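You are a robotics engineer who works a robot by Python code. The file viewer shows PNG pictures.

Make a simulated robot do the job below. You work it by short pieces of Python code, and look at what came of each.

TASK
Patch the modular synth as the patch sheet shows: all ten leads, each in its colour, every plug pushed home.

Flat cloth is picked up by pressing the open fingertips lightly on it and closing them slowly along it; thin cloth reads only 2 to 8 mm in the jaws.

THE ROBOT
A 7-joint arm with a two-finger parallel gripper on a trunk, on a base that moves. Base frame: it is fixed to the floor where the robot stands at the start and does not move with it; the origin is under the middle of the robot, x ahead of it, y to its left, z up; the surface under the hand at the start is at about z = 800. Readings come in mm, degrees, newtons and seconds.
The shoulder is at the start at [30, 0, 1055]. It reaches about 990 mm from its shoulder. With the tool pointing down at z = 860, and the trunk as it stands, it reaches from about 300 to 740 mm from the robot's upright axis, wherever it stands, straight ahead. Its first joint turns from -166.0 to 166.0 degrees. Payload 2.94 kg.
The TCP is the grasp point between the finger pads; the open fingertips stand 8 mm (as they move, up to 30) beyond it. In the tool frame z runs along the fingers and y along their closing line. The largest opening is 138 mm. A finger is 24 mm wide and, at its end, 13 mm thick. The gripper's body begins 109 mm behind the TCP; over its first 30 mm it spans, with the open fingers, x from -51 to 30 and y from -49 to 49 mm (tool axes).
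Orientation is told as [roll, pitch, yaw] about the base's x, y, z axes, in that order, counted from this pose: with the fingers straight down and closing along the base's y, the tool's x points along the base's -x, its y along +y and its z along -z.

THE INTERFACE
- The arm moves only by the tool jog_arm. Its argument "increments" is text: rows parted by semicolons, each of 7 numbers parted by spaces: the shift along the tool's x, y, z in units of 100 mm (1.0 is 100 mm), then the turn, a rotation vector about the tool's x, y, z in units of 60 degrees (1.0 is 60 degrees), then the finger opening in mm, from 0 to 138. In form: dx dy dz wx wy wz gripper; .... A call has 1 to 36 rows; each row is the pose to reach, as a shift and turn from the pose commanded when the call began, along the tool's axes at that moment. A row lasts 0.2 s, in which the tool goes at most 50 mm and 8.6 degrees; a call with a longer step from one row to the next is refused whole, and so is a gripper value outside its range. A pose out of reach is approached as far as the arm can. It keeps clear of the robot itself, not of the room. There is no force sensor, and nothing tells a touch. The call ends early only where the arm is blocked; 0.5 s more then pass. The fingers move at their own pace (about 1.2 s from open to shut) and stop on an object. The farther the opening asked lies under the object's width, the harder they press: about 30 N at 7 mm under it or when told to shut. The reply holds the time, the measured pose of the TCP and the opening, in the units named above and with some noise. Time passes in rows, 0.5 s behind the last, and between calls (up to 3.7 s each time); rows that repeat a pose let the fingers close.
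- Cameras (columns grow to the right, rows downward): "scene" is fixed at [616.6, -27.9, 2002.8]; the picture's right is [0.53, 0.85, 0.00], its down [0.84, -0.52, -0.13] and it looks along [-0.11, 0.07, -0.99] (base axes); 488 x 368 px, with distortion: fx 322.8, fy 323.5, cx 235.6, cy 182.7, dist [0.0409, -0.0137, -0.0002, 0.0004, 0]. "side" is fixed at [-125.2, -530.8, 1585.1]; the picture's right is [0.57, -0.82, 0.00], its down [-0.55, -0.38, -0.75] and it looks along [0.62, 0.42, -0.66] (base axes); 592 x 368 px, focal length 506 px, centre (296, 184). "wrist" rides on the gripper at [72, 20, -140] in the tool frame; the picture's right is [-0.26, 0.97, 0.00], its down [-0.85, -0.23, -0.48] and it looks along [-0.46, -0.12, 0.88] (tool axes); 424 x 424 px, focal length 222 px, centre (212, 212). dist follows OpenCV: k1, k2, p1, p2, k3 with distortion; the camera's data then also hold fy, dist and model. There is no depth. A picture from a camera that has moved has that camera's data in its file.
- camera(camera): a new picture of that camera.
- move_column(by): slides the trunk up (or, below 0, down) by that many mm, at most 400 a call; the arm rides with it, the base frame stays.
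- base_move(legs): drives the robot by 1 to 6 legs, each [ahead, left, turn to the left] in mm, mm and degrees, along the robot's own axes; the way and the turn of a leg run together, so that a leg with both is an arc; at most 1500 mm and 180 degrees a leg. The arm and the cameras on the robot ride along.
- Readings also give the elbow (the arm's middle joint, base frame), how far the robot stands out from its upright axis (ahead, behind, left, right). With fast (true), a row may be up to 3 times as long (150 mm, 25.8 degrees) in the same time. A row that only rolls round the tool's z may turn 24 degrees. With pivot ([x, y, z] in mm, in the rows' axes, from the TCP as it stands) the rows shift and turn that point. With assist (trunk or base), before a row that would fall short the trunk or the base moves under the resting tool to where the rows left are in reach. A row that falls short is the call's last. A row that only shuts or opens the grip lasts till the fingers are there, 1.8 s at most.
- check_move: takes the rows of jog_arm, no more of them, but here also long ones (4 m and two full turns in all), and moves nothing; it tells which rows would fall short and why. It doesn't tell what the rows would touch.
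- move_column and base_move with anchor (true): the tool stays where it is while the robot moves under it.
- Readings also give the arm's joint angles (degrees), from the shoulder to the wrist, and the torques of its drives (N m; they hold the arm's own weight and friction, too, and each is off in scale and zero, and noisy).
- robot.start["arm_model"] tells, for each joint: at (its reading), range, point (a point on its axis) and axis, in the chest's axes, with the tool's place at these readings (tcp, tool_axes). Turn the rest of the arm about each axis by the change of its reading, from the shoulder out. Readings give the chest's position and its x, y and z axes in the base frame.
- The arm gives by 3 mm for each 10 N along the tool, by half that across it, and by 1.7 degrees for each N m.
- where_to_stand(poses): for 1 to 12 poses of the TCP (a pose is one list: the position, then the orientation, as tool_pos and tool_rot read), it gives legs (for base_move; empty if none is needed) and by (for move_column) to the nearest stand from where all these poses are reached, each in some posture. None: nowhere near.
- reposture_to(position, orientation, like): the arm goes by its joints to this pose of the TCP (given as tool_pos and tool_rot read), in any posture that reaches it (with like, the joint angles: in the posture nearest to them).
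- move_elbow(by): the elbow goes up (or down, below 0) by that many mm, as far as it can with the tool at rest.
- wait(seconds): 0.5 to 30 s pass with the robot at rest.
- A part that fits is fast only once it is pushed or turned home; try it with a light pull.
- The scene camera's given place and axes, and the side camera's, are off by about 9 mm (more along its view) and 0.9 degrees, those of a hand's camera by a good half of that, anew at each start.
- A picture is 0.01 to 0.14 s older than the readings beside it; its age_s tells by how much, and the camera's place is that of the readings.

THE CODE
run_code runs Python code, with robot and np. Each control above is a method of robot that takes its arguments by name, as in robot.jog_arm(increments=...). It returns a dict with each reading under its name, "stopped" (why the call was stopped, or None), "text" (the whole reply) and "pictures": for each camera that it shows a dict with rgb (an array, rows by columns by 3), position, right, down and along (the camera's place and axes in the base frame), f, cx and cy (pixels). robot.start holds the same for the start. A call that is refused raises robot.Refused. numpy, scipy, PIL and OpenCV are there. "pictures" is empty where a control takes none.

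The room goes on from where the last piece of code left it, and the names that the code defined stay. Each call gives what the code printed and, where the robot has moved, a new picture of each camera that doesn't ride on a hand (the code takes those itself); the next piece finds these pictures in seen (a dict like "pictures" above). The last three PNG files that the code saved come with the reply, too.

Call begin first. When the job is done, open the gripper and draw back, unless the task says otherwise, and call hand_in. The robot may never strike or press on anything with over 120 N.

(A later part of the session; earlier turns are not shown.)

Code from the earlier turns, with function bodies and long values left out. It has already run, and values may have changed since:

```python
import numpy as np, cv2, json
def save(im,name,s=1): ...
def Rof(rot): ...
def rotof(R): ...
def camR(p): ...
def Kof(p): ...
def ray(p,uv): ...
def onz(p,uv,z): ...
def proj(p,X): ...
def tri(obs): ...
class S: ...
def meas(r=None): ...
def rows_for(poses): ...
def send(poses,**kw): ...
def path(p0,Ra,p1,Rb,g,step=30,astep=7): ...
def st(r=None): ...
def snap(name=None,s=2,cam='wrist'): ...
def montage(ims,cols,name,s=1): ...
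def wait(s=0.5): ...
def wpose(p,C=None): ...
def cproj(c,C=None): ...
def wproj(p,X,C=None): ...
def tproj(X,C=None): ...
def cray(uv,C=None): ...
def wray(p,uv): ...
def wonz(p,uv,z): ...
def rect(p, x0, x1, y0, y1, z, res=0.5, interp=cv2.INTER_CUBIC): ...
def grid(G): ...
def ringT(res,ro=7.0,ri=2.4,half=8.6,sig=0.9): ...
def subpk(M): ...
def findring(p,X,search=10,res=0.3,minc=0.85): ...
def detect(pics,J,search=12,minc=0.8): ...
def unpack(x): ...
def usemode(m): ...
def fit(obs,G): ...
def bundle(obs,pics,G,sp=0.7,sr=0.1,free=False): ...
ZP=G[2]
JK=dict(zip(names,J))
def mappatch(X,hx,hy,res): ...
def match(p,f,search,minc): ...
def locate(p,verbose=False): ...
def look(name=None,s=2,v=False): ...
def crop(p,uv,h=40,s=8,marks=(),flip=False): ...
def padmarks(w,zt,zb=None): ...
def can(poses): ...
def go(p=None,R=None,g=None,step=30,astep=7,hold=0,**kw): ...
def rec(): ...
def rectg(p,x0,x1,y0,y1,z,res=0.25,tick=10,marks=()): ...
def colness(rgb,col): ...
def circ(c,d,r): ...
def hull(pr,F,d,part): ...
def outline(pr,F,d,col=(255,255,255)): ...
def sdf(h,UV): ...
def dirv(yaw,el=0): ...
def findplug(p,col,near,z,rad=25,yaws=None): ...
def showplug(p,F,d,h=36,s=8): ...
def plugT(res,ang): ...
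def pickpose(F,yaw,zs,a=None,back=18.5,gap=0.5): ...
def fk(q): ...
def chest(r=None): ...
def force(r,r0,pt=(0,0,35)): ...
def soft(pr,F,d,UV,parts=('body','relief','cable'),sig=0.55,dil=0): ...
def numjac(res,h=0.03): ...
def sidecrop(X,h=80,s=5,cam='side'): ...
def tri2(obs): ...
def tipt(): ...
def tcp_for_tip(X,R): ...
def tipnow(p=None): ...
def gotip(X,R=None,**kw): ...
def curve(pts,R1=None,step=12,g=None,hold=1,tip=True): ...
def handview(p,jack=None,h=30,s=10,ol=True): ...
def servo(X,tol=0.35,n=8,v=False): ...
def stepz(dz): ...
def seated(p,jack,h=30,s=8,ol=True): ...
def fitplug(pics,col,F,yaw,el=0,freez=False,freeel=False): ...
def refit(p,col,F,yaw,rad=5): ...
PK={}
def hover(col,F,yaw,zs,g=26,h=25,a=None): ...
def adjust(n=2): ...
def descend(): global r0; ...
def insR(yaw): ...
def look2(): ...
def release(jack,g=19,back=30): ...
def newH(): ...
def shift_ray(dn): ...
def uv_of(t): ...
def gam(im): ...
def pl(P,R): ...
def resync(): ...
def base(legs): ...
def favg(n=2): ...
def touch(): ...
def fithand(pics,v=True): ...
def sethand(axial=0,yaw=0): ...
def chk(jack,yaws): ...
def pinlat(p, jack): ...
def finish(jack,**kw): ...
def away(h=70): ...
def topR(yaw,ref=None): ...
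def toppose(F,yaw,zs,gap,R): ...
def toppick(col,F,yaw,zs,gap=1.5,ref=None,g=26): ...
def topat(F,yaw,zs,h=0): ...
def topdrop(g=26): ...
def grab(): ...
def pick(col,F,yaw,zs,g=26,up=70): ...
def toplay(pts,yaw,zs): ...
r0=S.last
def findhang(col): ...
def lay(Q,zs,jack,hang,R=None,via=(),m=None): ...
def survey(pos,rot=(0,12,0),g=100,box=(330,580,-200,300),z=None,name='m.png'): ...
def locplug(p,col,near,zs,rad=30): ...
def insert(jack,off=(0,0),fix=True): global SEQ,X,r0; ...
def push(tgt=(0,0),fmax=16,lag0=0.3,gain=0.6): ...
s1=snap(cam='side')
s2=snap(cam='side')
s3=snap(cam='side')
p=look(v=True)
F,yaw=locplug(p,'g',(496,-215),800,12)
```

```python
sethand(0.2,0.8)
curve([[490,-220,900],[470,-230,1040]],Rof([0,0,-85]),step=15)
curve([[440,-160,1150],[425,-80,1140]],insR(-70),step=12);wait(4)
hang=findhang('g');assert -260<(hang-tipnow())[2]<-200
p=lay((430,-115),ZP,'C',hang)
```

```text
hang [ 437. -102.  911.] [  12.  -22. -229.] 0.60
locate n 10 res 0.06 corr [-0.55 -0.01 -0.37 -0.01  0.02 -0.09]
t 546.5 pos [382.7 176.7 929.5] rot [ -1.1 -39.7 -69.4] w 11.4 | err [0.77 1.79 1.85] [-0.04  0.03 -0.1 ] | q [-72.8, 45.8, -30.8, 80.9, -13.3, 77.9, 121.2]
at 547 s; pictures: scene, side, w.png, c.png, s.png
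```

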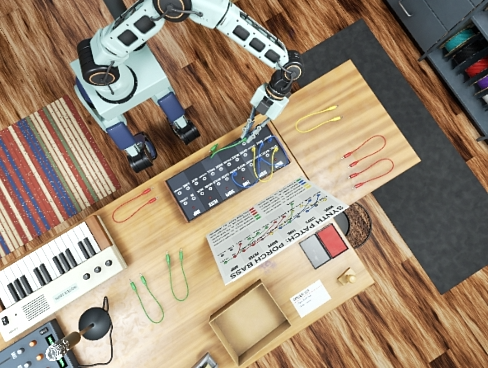

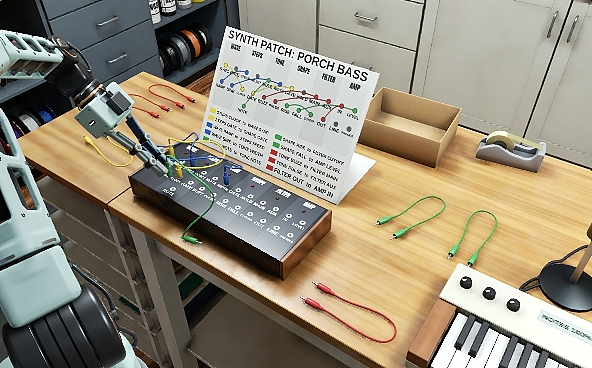

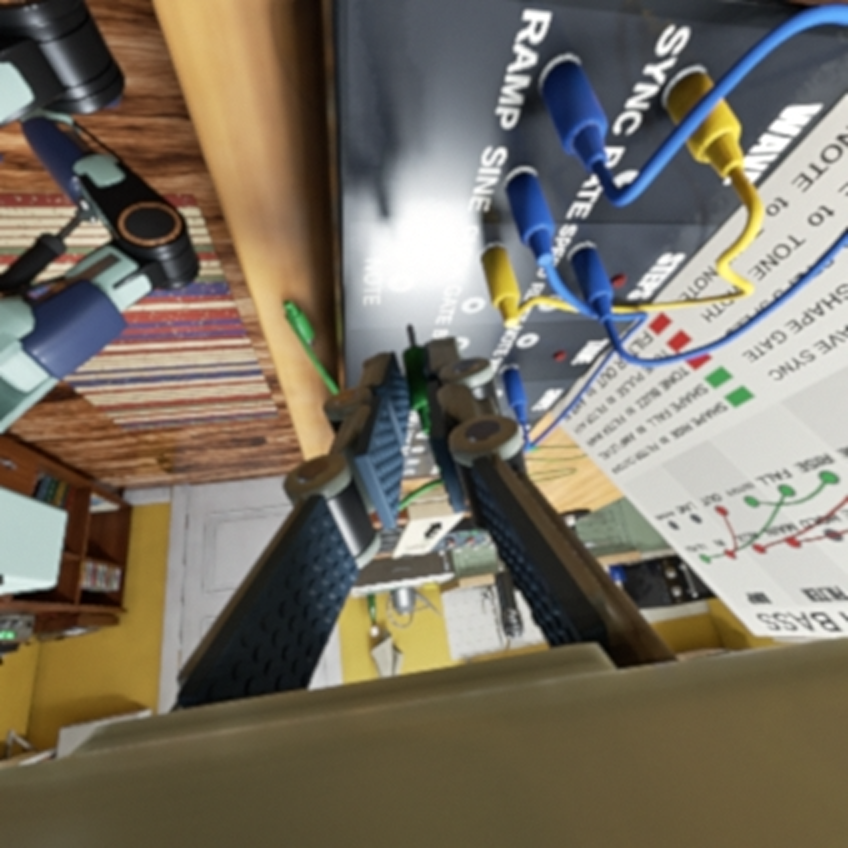

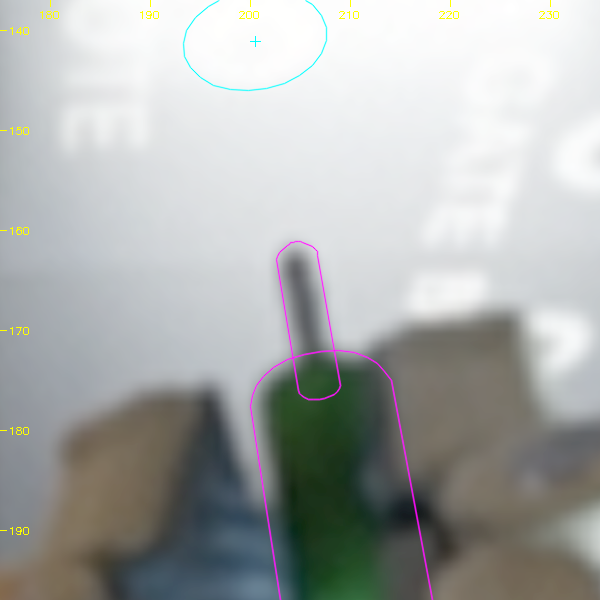

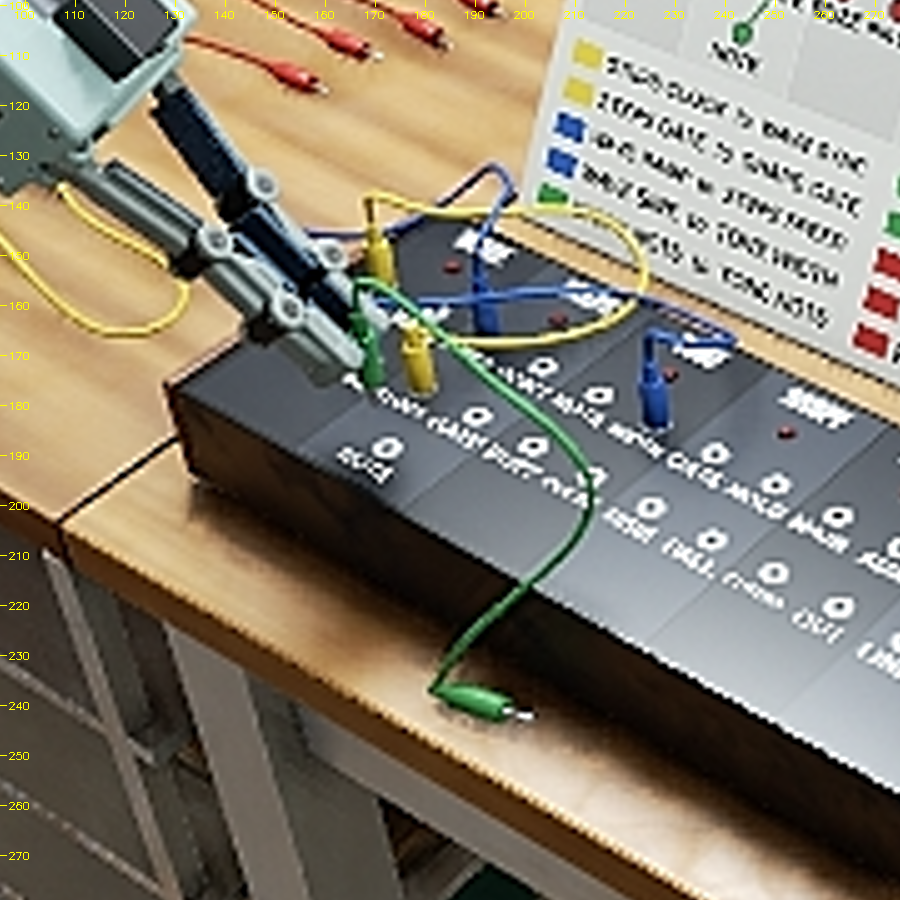

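```python
curve([[385,130,950],[360,70,1050],[380,30,1140]],step=12)
curve([[465,-70,1135]],step=10);wait(5)
hang=findhang('g');off=hang-tipnow()
p0=np.array([475-off[0],-105-off[1],ZP-off[2]+27]);m=np.array([-0.25,0.97,0]);ss=[]
curve([p0+[0,0,8]],step=5);wait(2);ss.append(snap(cam='side'))
for q in(p0+15*m+[0,0,-10],p0+40*m+[0,0,-35],p0+70*m+[0,0,-70]):
    curve([q],step=7);wait(1);ss.append(snap(cam='side'))
montage([crop(s,(280,170),75,3) for s in ss],4,'s.png')
```

```text
hang [483. -98. 903.] [  18.  -28. -232.] 0.91
at 573 s; pictures: scene, side, s.png
```

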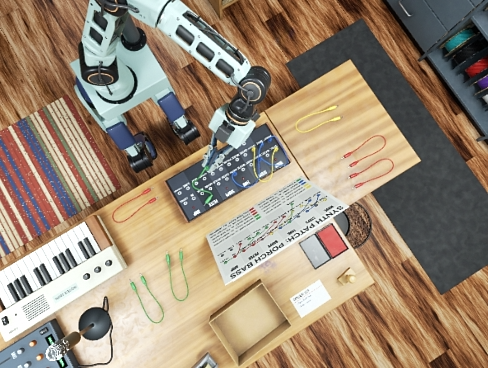

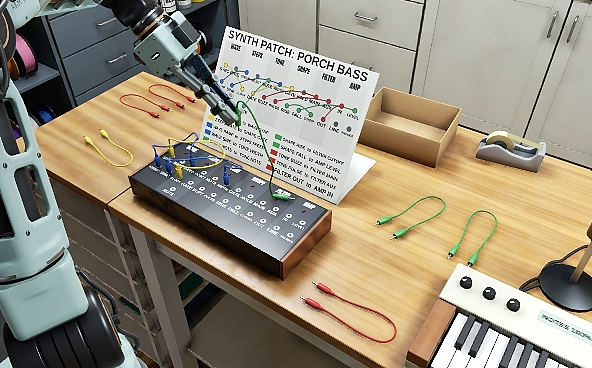

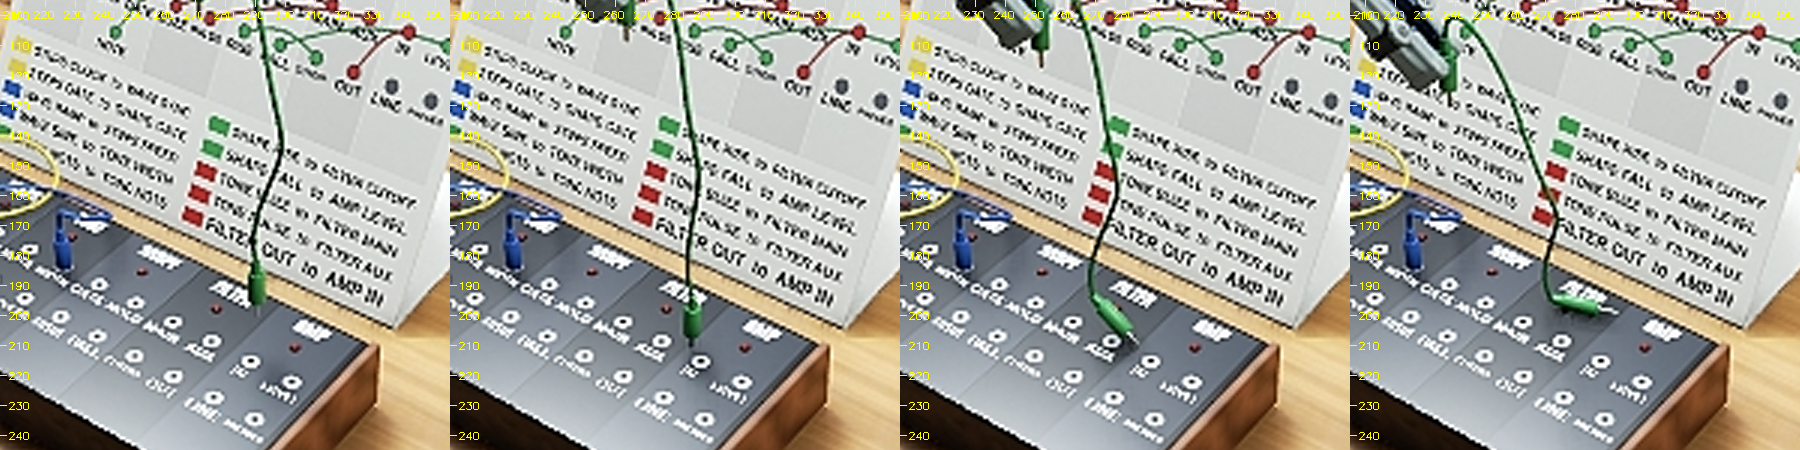

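```python
ss=[];print(tipnow())
for q in([420,30,990],[400,80,945],[390,130,915],JK['C']+[0,0,22]):
    curve([q],step=8);ss.append(snap(cam='side'))
montage([crop(s,(235,175),85,3) for s in ss],4,'s.png');p=look(v=True)
```

```text
[ 439.5    -9.1  1046.97]
locate n 10 res 0.11 corr [-0.28  0.07  0.38 -0.08 -0.03  0.12]
at 581 s; pictures: scene, side
```

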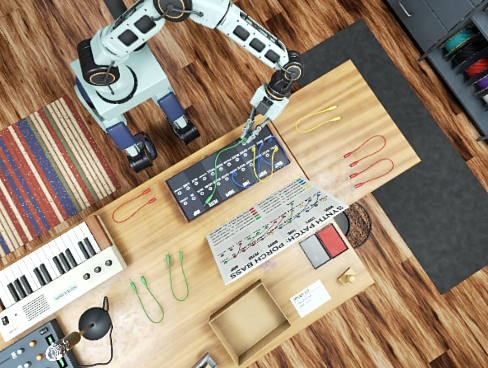

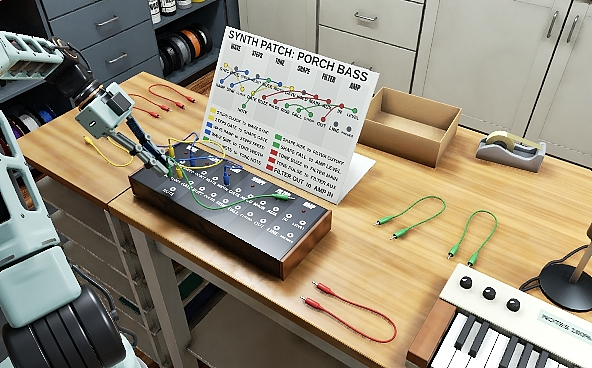

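```python
sethand(0.1,0.5)
if finish('C'):
    away();go([420,50,1010],[0,0,-30]);p=survey([470,-50,990]);F,yaw=locplug(p,'g',(495,-60),ZP)
```

```text
pin lateral -0.10 dip 172 [-1.   -0.25  1.68] n 8
entry [[-0.1, 0.3, 0.7, 0.7, -0.3], [-0.8, -0.2, -0.5, -0.2, -0.6], [-1.0, -0.2, -0.5, 0.2, 0.1], [0.4, -0.4, -1.7, -0.3, -0.2], [0.3, -0.1, -2.2, 0.7, -0.0], [0.2, -0.1, -2.9, 1.2, 0.1]]
u 0.3 0.2 0.1 0.2 0.1 0.1 0.1 0.1 0.2 0.2 0.2 0.2 0.2 0.1 0.1 0.0 0.0
v -0.1 -0.2 -0.2 -0.2 -0.3 -0.2 -0.2 -0.3 -0.2 -0.2 -0.3 -0.3 -0.2 -0.3 -0.3 -0.3 -0.3
depth -3.3 -4.0 -5.4 -6.2 -7.0 -7.7 -7.9 -8.5 -8.6 -9.4 -9.4 -11.7 -13.2 -13.4 -13.5 -13.5 -13.5
Fz 3 3 3 2 3 4 6 7 8 9 11 9 10 11 14 14 16
last [  0.01  -0.33 -13.52  -2.86  -2.54  16.43   6.51] w 11.4 OK
after release F [ 0.3  -0.09 -0.56]
locate n 53 res 0.07 corr [ 0.36  0.05 -0.84  0.05  0.    0.13]
plug [501.05 -72.71 863.87] yaw -70.0 score 0.65 rms 0.11
at 602 s; pictures: scene, side, c.png, w.png, m.png
```

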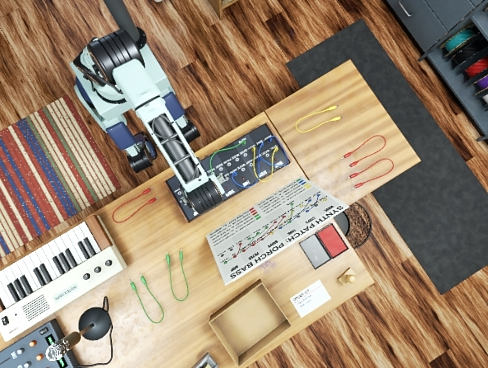

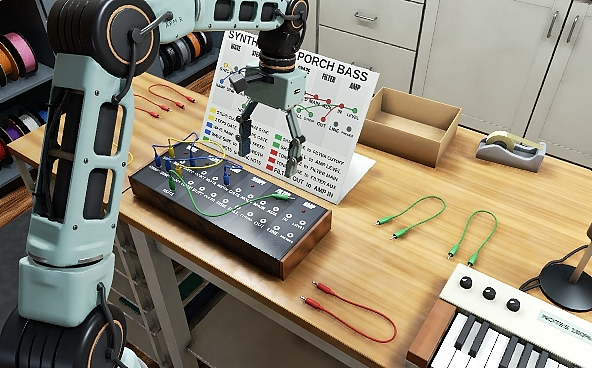

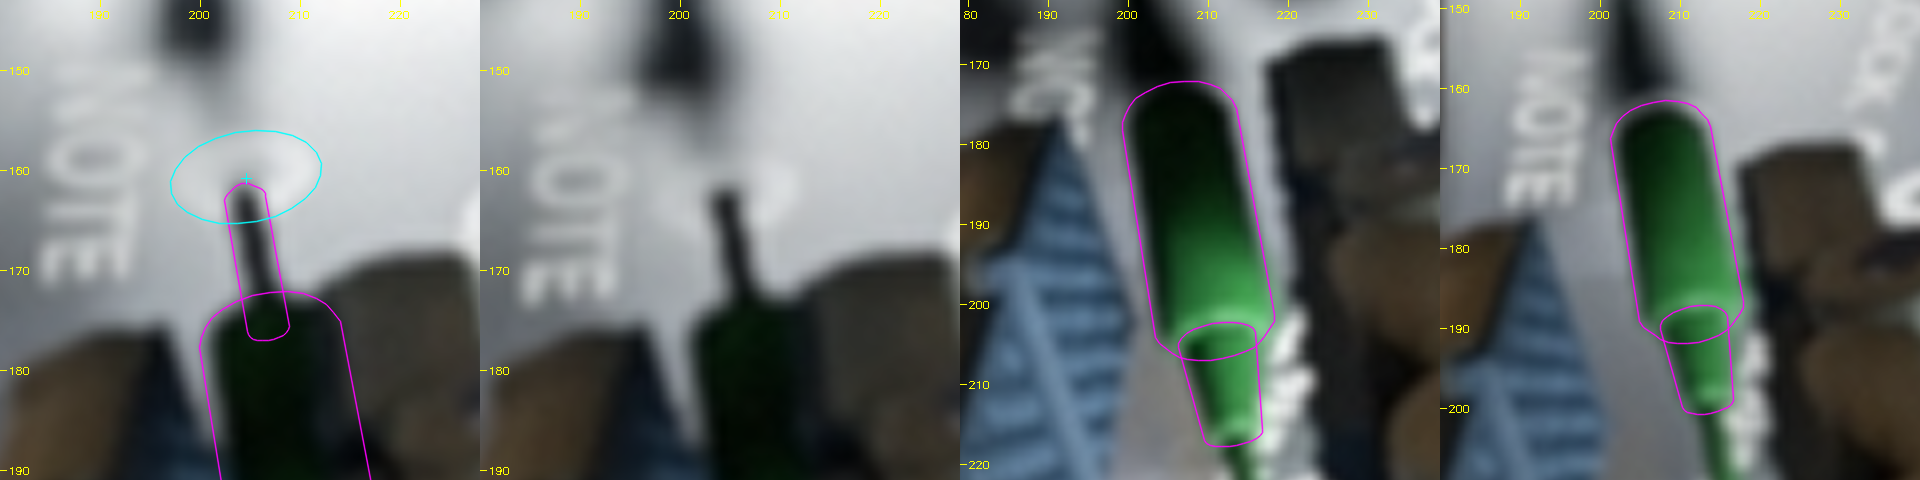

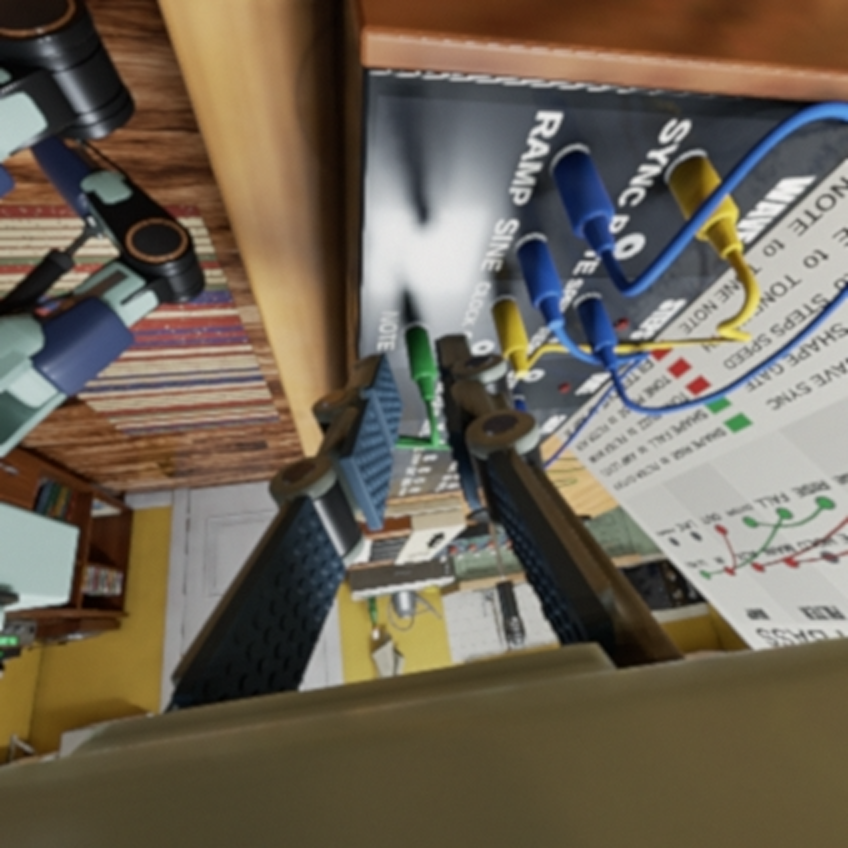

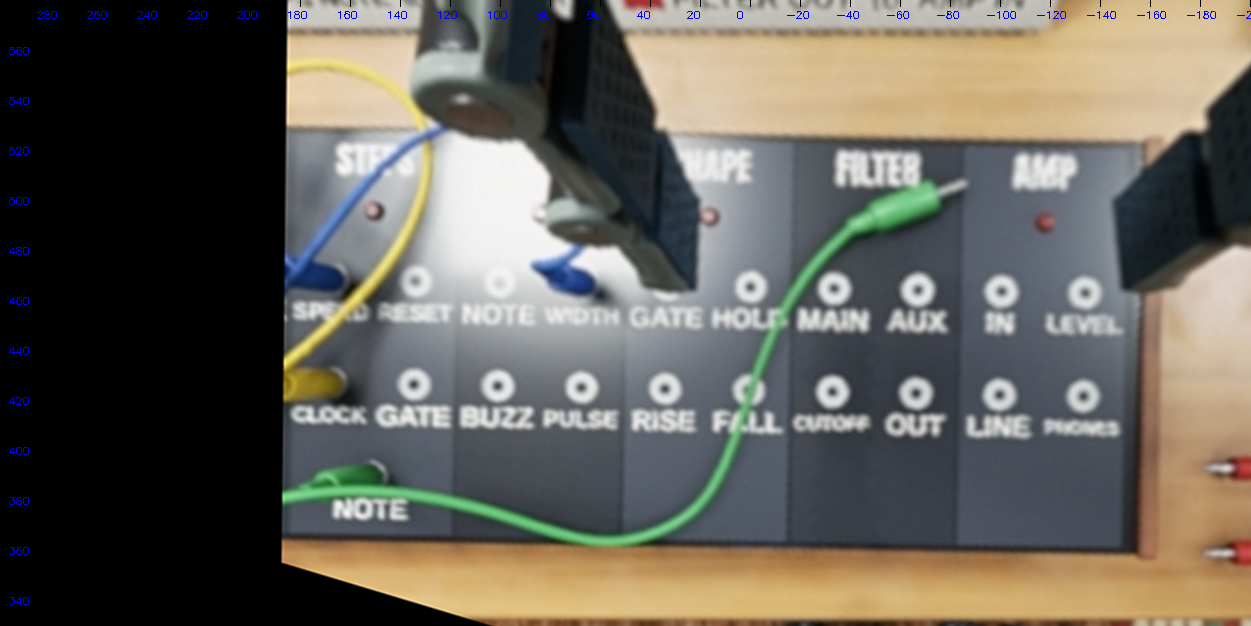

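```python
BACK=18.8
def adjust(n=2):
    for k in range(n):
        e=PK['back']-BACK;ey=PK['Ft'][1]-PK['dt'][1]*18+0.3
        if -1.0<e<1.6 and abs(ey)<1.5: break
        go(S.p+[0,0,2.5]);go(S.p+e*dirv(PK['yaw'])+ey*S.R[:,1]);touch()
    return PK['pre']
def descend():
    global r0
    col,F,yaw,zs,a=[PK[k] for k in('col','F','yaw','zs','a')];assert PK['sc']>0.45
    P,R=pickpose(F,yaw,zs,a);go(P-PK['off']+[0,0,8],R,hold=1,step=8)
    p=look();F,yaw,sc_,e=refit(p,col,F,yaw,4);assert sc_>0.45
    PK.update(F=F,yaw=yaw);P,R=pickpose(F,yaw,zs,a,back=BACK+0.7);r0=S.last
    go(S.p+(P+[0,0,3.5]-p['tp']),R);touch();return adjust()
A=45.;BACK=20.;p_top=p
P,R=pickpose(F,yaw,ZP);go([480,-40,1000],[0,15,60],g=26);go(P+[0,0,70],R);ph=hover('g',F,yaw,ZP)
print(fitplug([p_top,ph],'g',PK['F'],PK['yaw'],0,True,True))
save(showplug(ph,PK['F'],dirv(PK['yaw'])),'c.png');save(sidecrop([470,20,900],80,5),'s.png')
```

```text
hover [501.63 -72.48 863.87] yaw -68.0 score 0.79 rms 0.09 21 vis-cmd [-1.49 -0.9   0.18]
(array([501.77, -72.79, 862.79]), np.float64(-68.2199660697908), np.float64(-0.45270227807844704), np.float64(0.10424905907460703), array([1.18, 0.91]))
at 608 s; pictures: scene, side, c.png, s.png
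```

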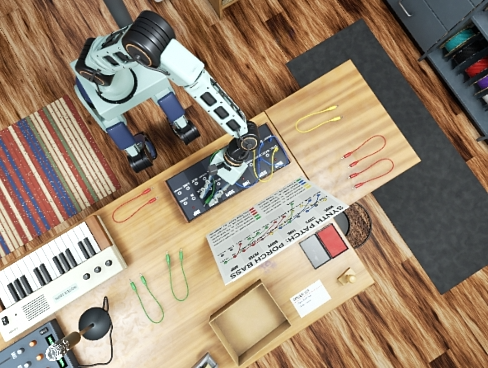

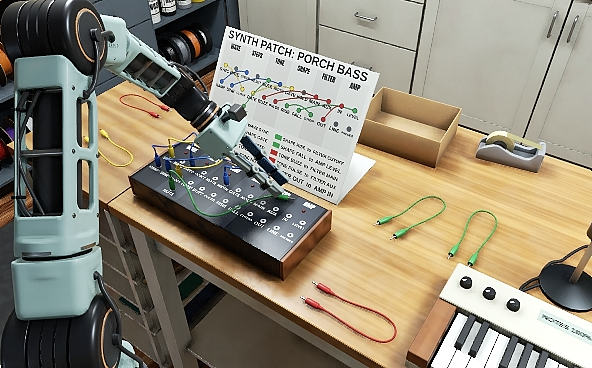

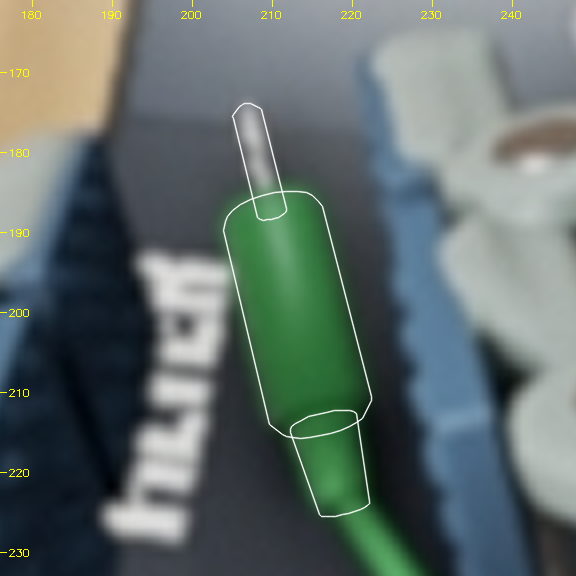

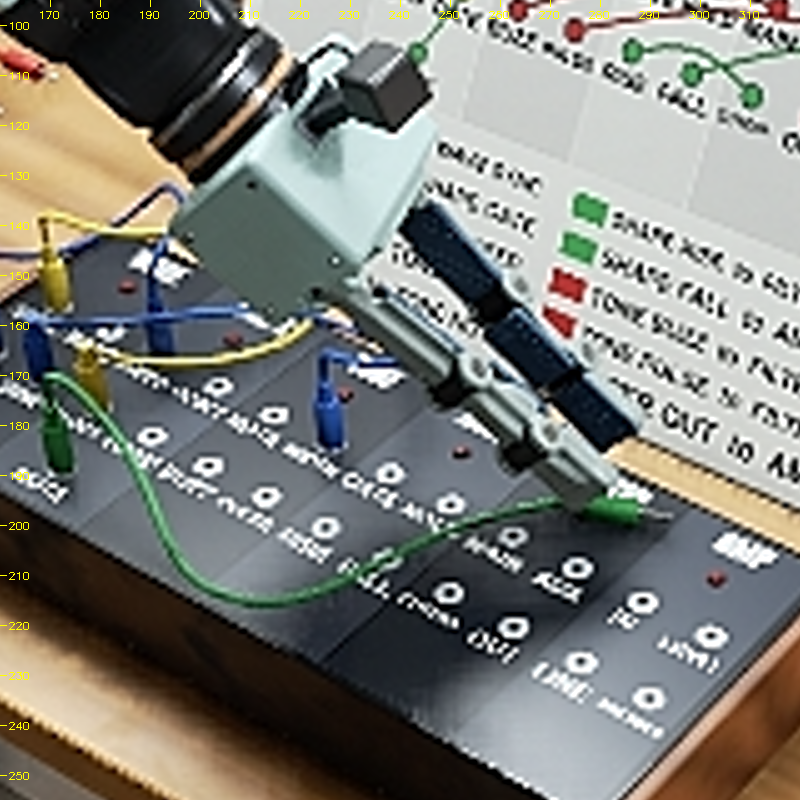

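```python
descend();grab();st();chk('A4',(0,10))
```

```text
touch 5: corner-zs 1.30 Ft [ 8.12 -0.35 40.46] dt [0.71 0.   0.71] back 21.6 score 0.76 rms 0.12 F [-0.01 -0.    3.17] loc 17
touch 3: corner-zs 1.00 Ft [ 6.83  0.23 39.22] dt [0.71 0.   0.71] back 19.8 score 0.77 rms 0.12 F [ 0.02 -0.11  3.22] loc 17
width 11.6 F [ 0.11  0.03 -0.06]
hand fit: axial -0.11 yaw 1.10 tip y 0.37 rms 0.73
t 620.1 pos [490.9 -41.5 907.1] rot [  0.   44.9 112.4] w 11.6 | err [0.64 0.93 1.43] [ 0.09  0.04 -0.06] | q [-39.6, 36.5, -11.5, 100.0, -44.8, 60.3, -53.8]
A4 0 every row is in reach
A4 10 every row is in reach
at 620 s; pictures: scene, side, c.png
```

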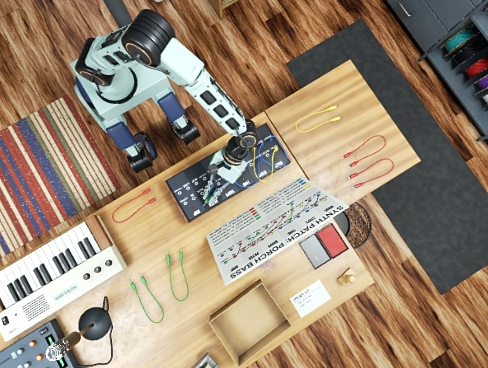

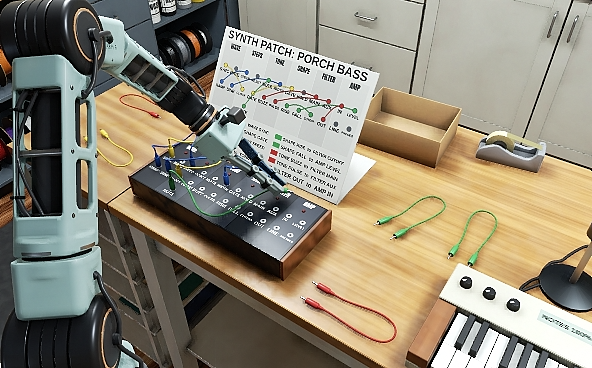

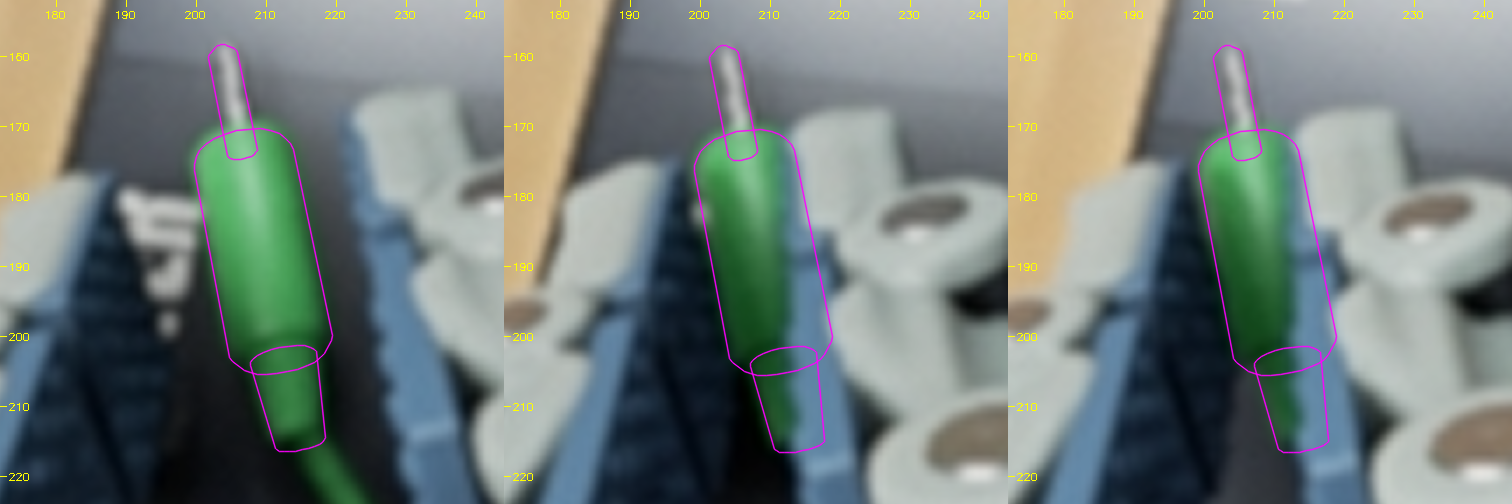

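```python
sethand(0,0.9)
curve([[490,-40,950],[460,30,1040]],Rof([0,5,60]),step=13)
curve([[450,150,1085],[500,260,1020]],insR(6),step=13);s1=snap(cam='side')
curve([[520,280,965],[525,220,955]],step=11);s2=snap(cam='side')
curve([[500,130,955],[472,104,925],JK['A4']+[0,0,24]],step=10);p=look(v=True);st();s3=snap(cam='side')
montage([crop(s,(195,155),70,4) for s in(s1,s2,s3)],3,'s.png');save(p['rgb'],'w.png',2);save(gam(handview(p,'A4')),'c.png')
```

```text
locate n 40 res 0.08 corr [ 0.96 -0.51 -0.73 -0.01 -0.02 -0.03]
t 635.5 pos [443.3 101.3 930.4] rot [ -1.  -45.    6.8] w 11.6 | err [-1.65  1.06  1.86] [ 0.2  -0.03  0.09] | q [-69.9, 17.0, -35.8, 132.5, -112.5, 14.2, 140.9]
at 636 s; pictures: scene, side, s.png, w.png, c.png
```

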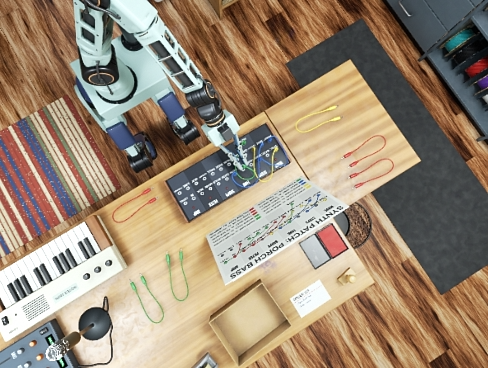

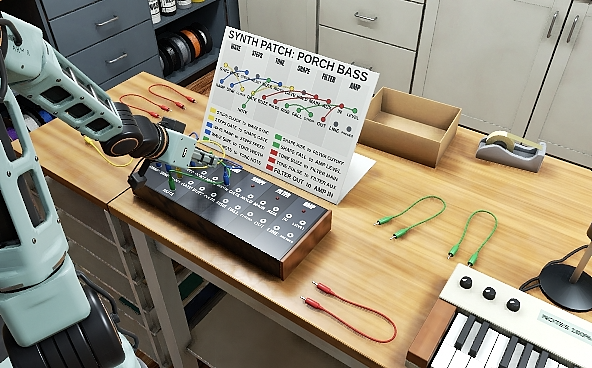

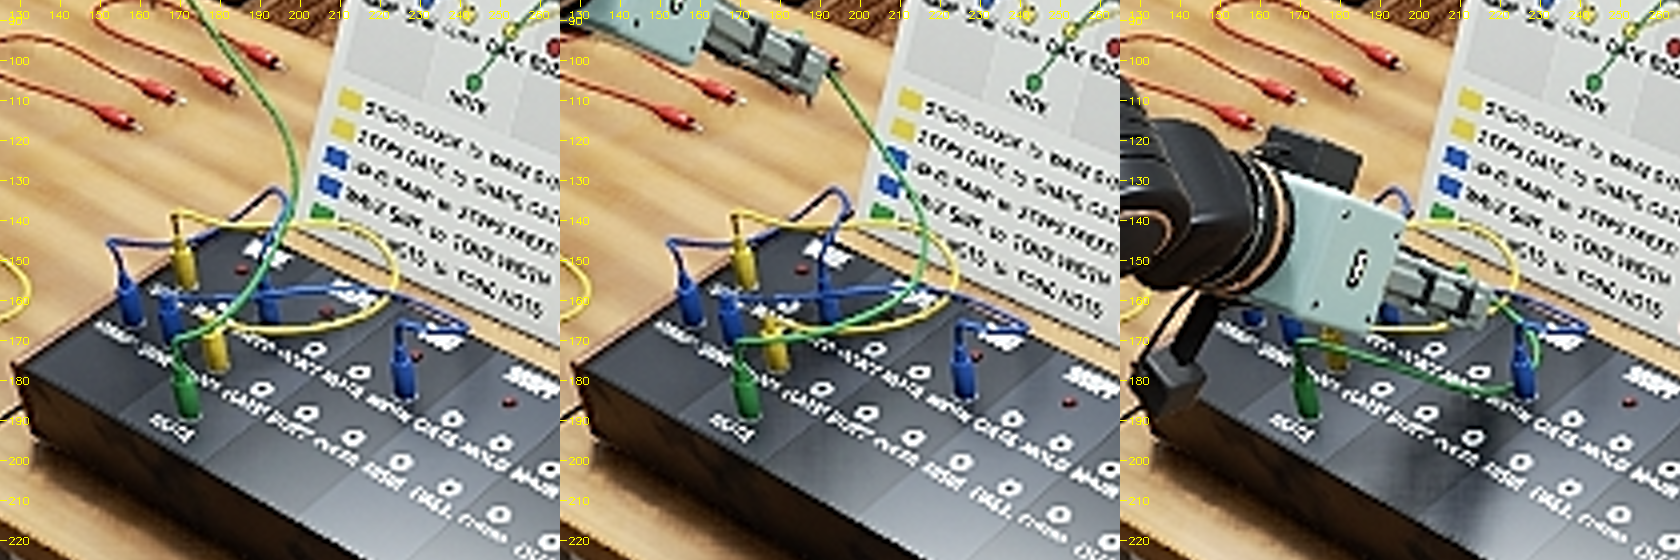

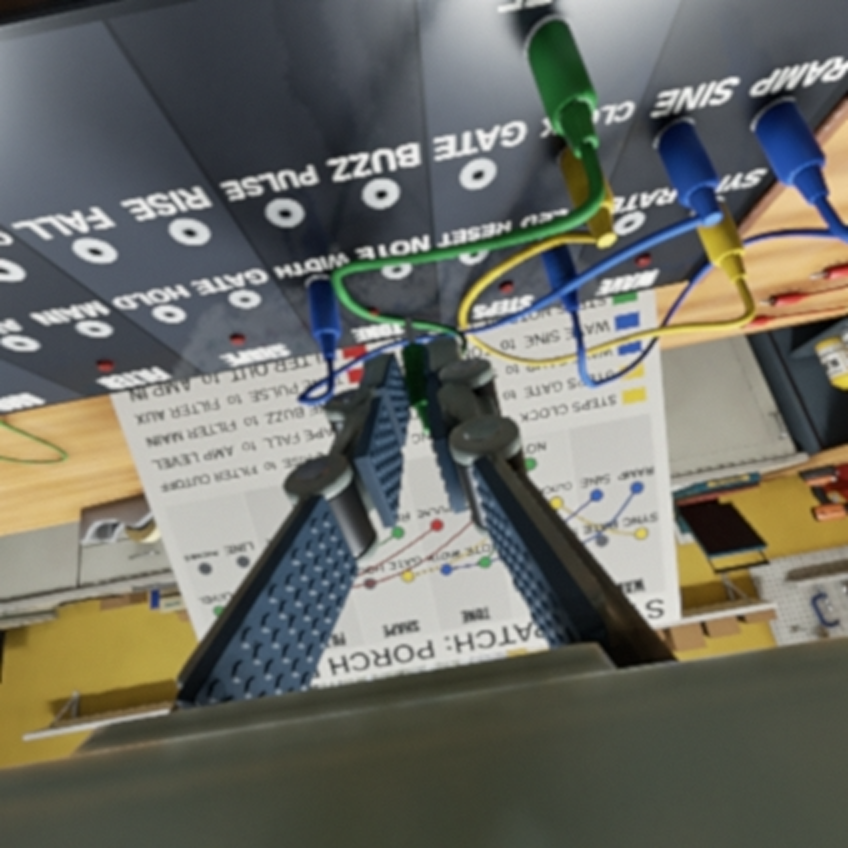

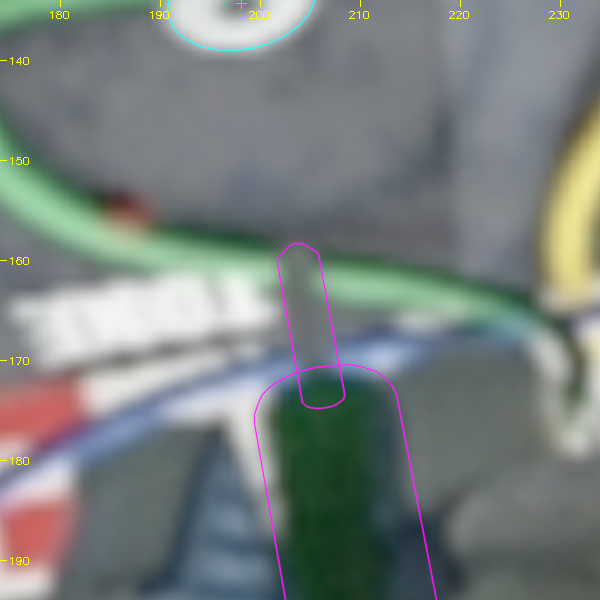

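```python
curve([[470,104,960],[460,200,1000]],insR(40),step=12)
curve([[420,330,970],[400,405,920]],step=12);s1=snap(cam='side')
curve([[460,370,945],[500,290,960]],insR(25),step=11);s2=snap(cam='side')
curve([[505,200,960],[485,125,955],[470,104,925],JK['A4']+[0,0,24]],insR(6),step=10);p=look(v=True);st();s3=snap(cam='side')
montage([crop(s,(175,155),70,4) for s in(s1,s2,s3)],3,'s.png');save(p['rgb'],'w.png',2);save(gam(handview(p,'A4')),'c.png')
```

```text
locate n 43 res 0.07 corr [-0.37 -0.71 -0.25 -0.1   0.02 -0.16]
t 654.0 pos [444.2  99.3 930.9] rot [ -0.7 -45.1   6.8] w 11.6 | err [-0.75 -0.94  2.36] [ 0.42 -0.1   0.31] | q [-53.7, 14.5, -18.2, 132.9, -109.7, 18.7, 135.5]
at 654 s; pictures: scene, side, s.png, w.png, c.png
```

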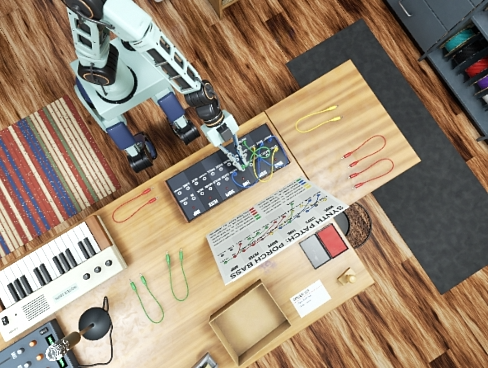

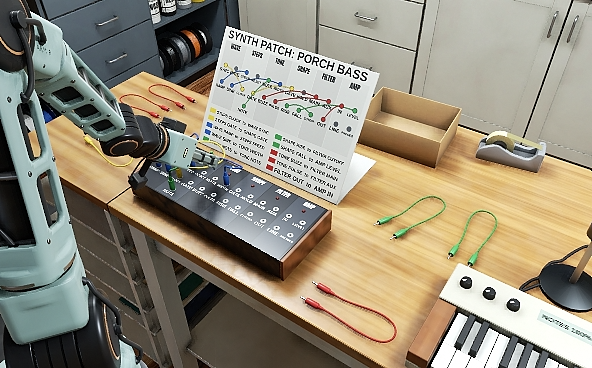

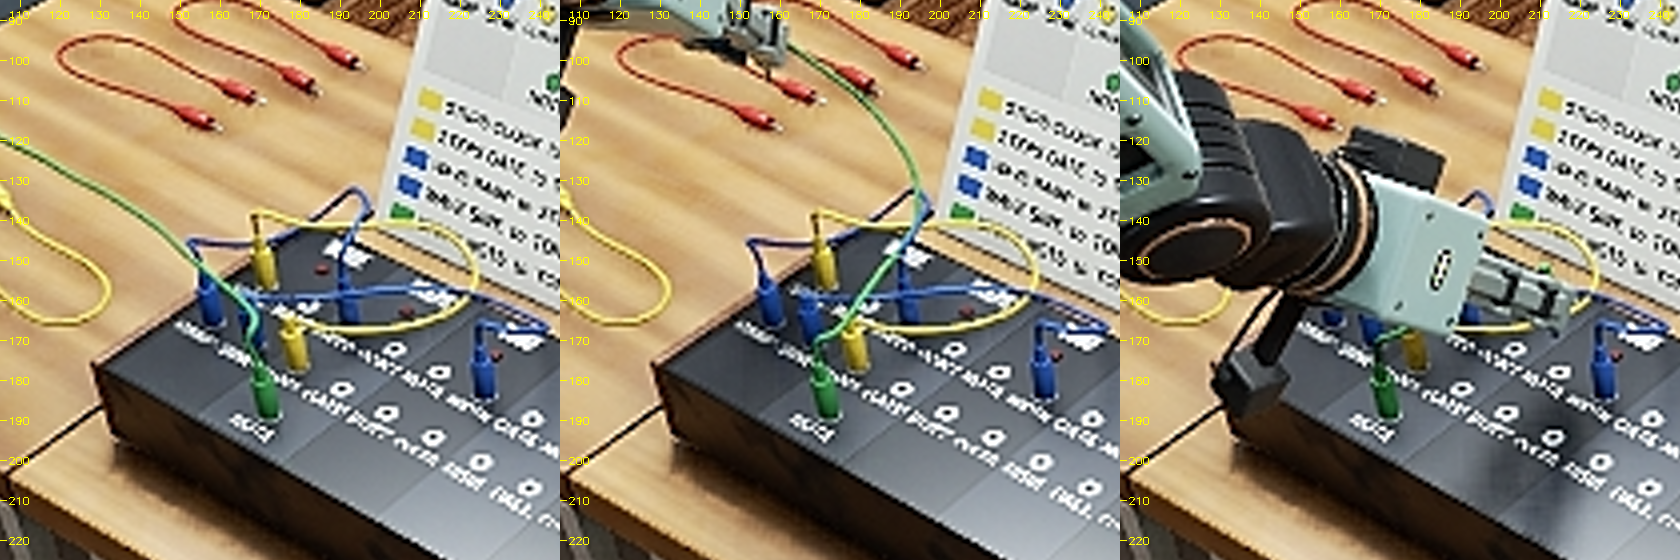

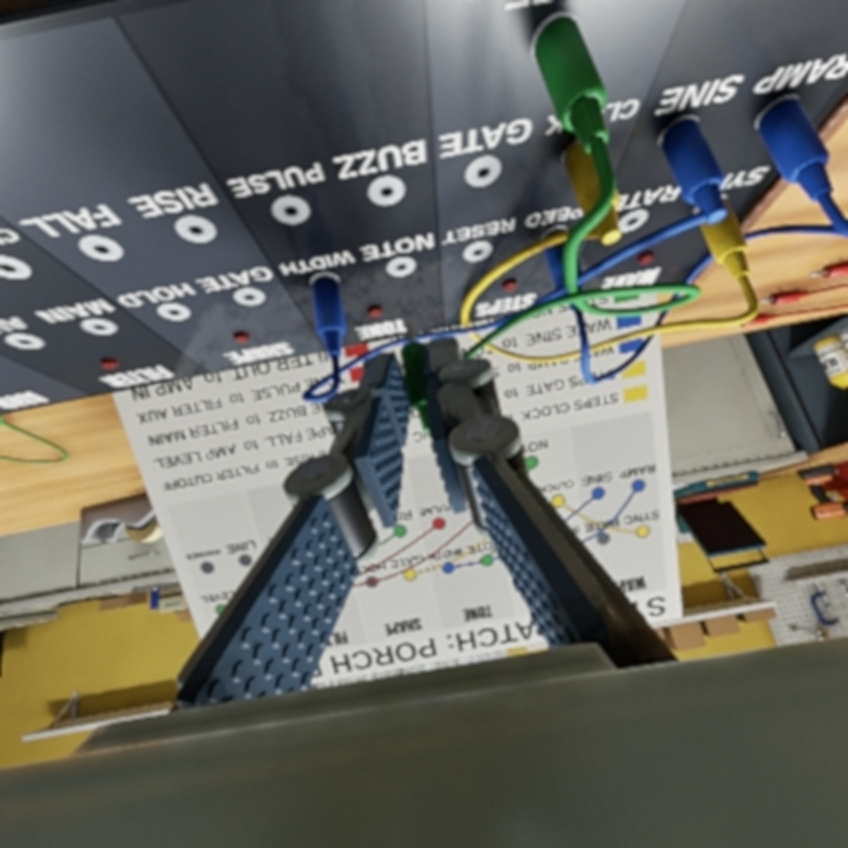

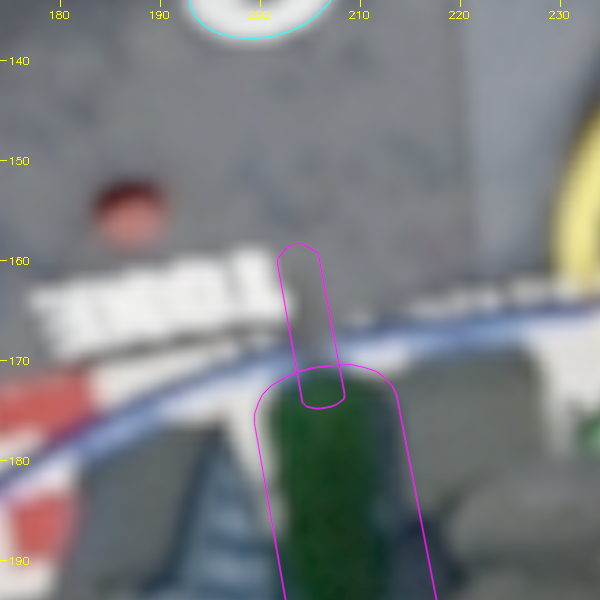

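```python
if finish('A4'):
    away();go(S.p+[0,0,30],[0,-10,0]);p=survey([420,110,1030],box=(330,600,-100,340),g=138)
```

```text
pin lateral -0.34 dip 145 [-0.07  0.06  1.62] n 36
entry [[-0.7, -0.8, 0.6, 0.1, 0.5], [-0.1, -0.1, -0.5, 1.5, 0.2], [-0.0, 0.1, -1.3, 1.3, 0.2], [-0.1, 0.4, -2.2, -0.2, 0.0], [-0.1, 0.3, -2.2, 1.1, 0.8], [-0.1, 0.3, -2.6, 4.1, 1.2]]
u -0.1 -0.1 -0.0 -0.0 -0.1 -0.0 -0.0 -0.0 -0.0 -0.0 -0.0 0.0 -0.0 0.0 0.0 0.0 0.1 0.2
v 0.4 0.4 0.4 0.4 0.4 0.3 0.3 0.3 0.3 0.3 0.3 0.3 0.3 0.3 0.3 0.3 0.3 0.3
depth -4.0 -4.2 -5.9 -6.6 -6.9 -7.5 -8.1 -8.3 -8.7 -8.9 -9.5 -12.2 -12.2 -13.6 -13.6 -13.6 -13.6 -13.6
Fz 6 3 5 5 5 7 8 5 9 10 12 10 9 8 12 13 16 18
last [  0.17   0.28 -13.64  -3.08  -1.86  18.28   8.22] w 11.6 OK
after release F [-3.31 -1.31  3.91]
locate n 36 res 0.08 corr [-0.62 -0.96 -0.62  0.    0.03 -0.07]
at 678 s; pictures: scene, side, c.png, w.png, m.png
```

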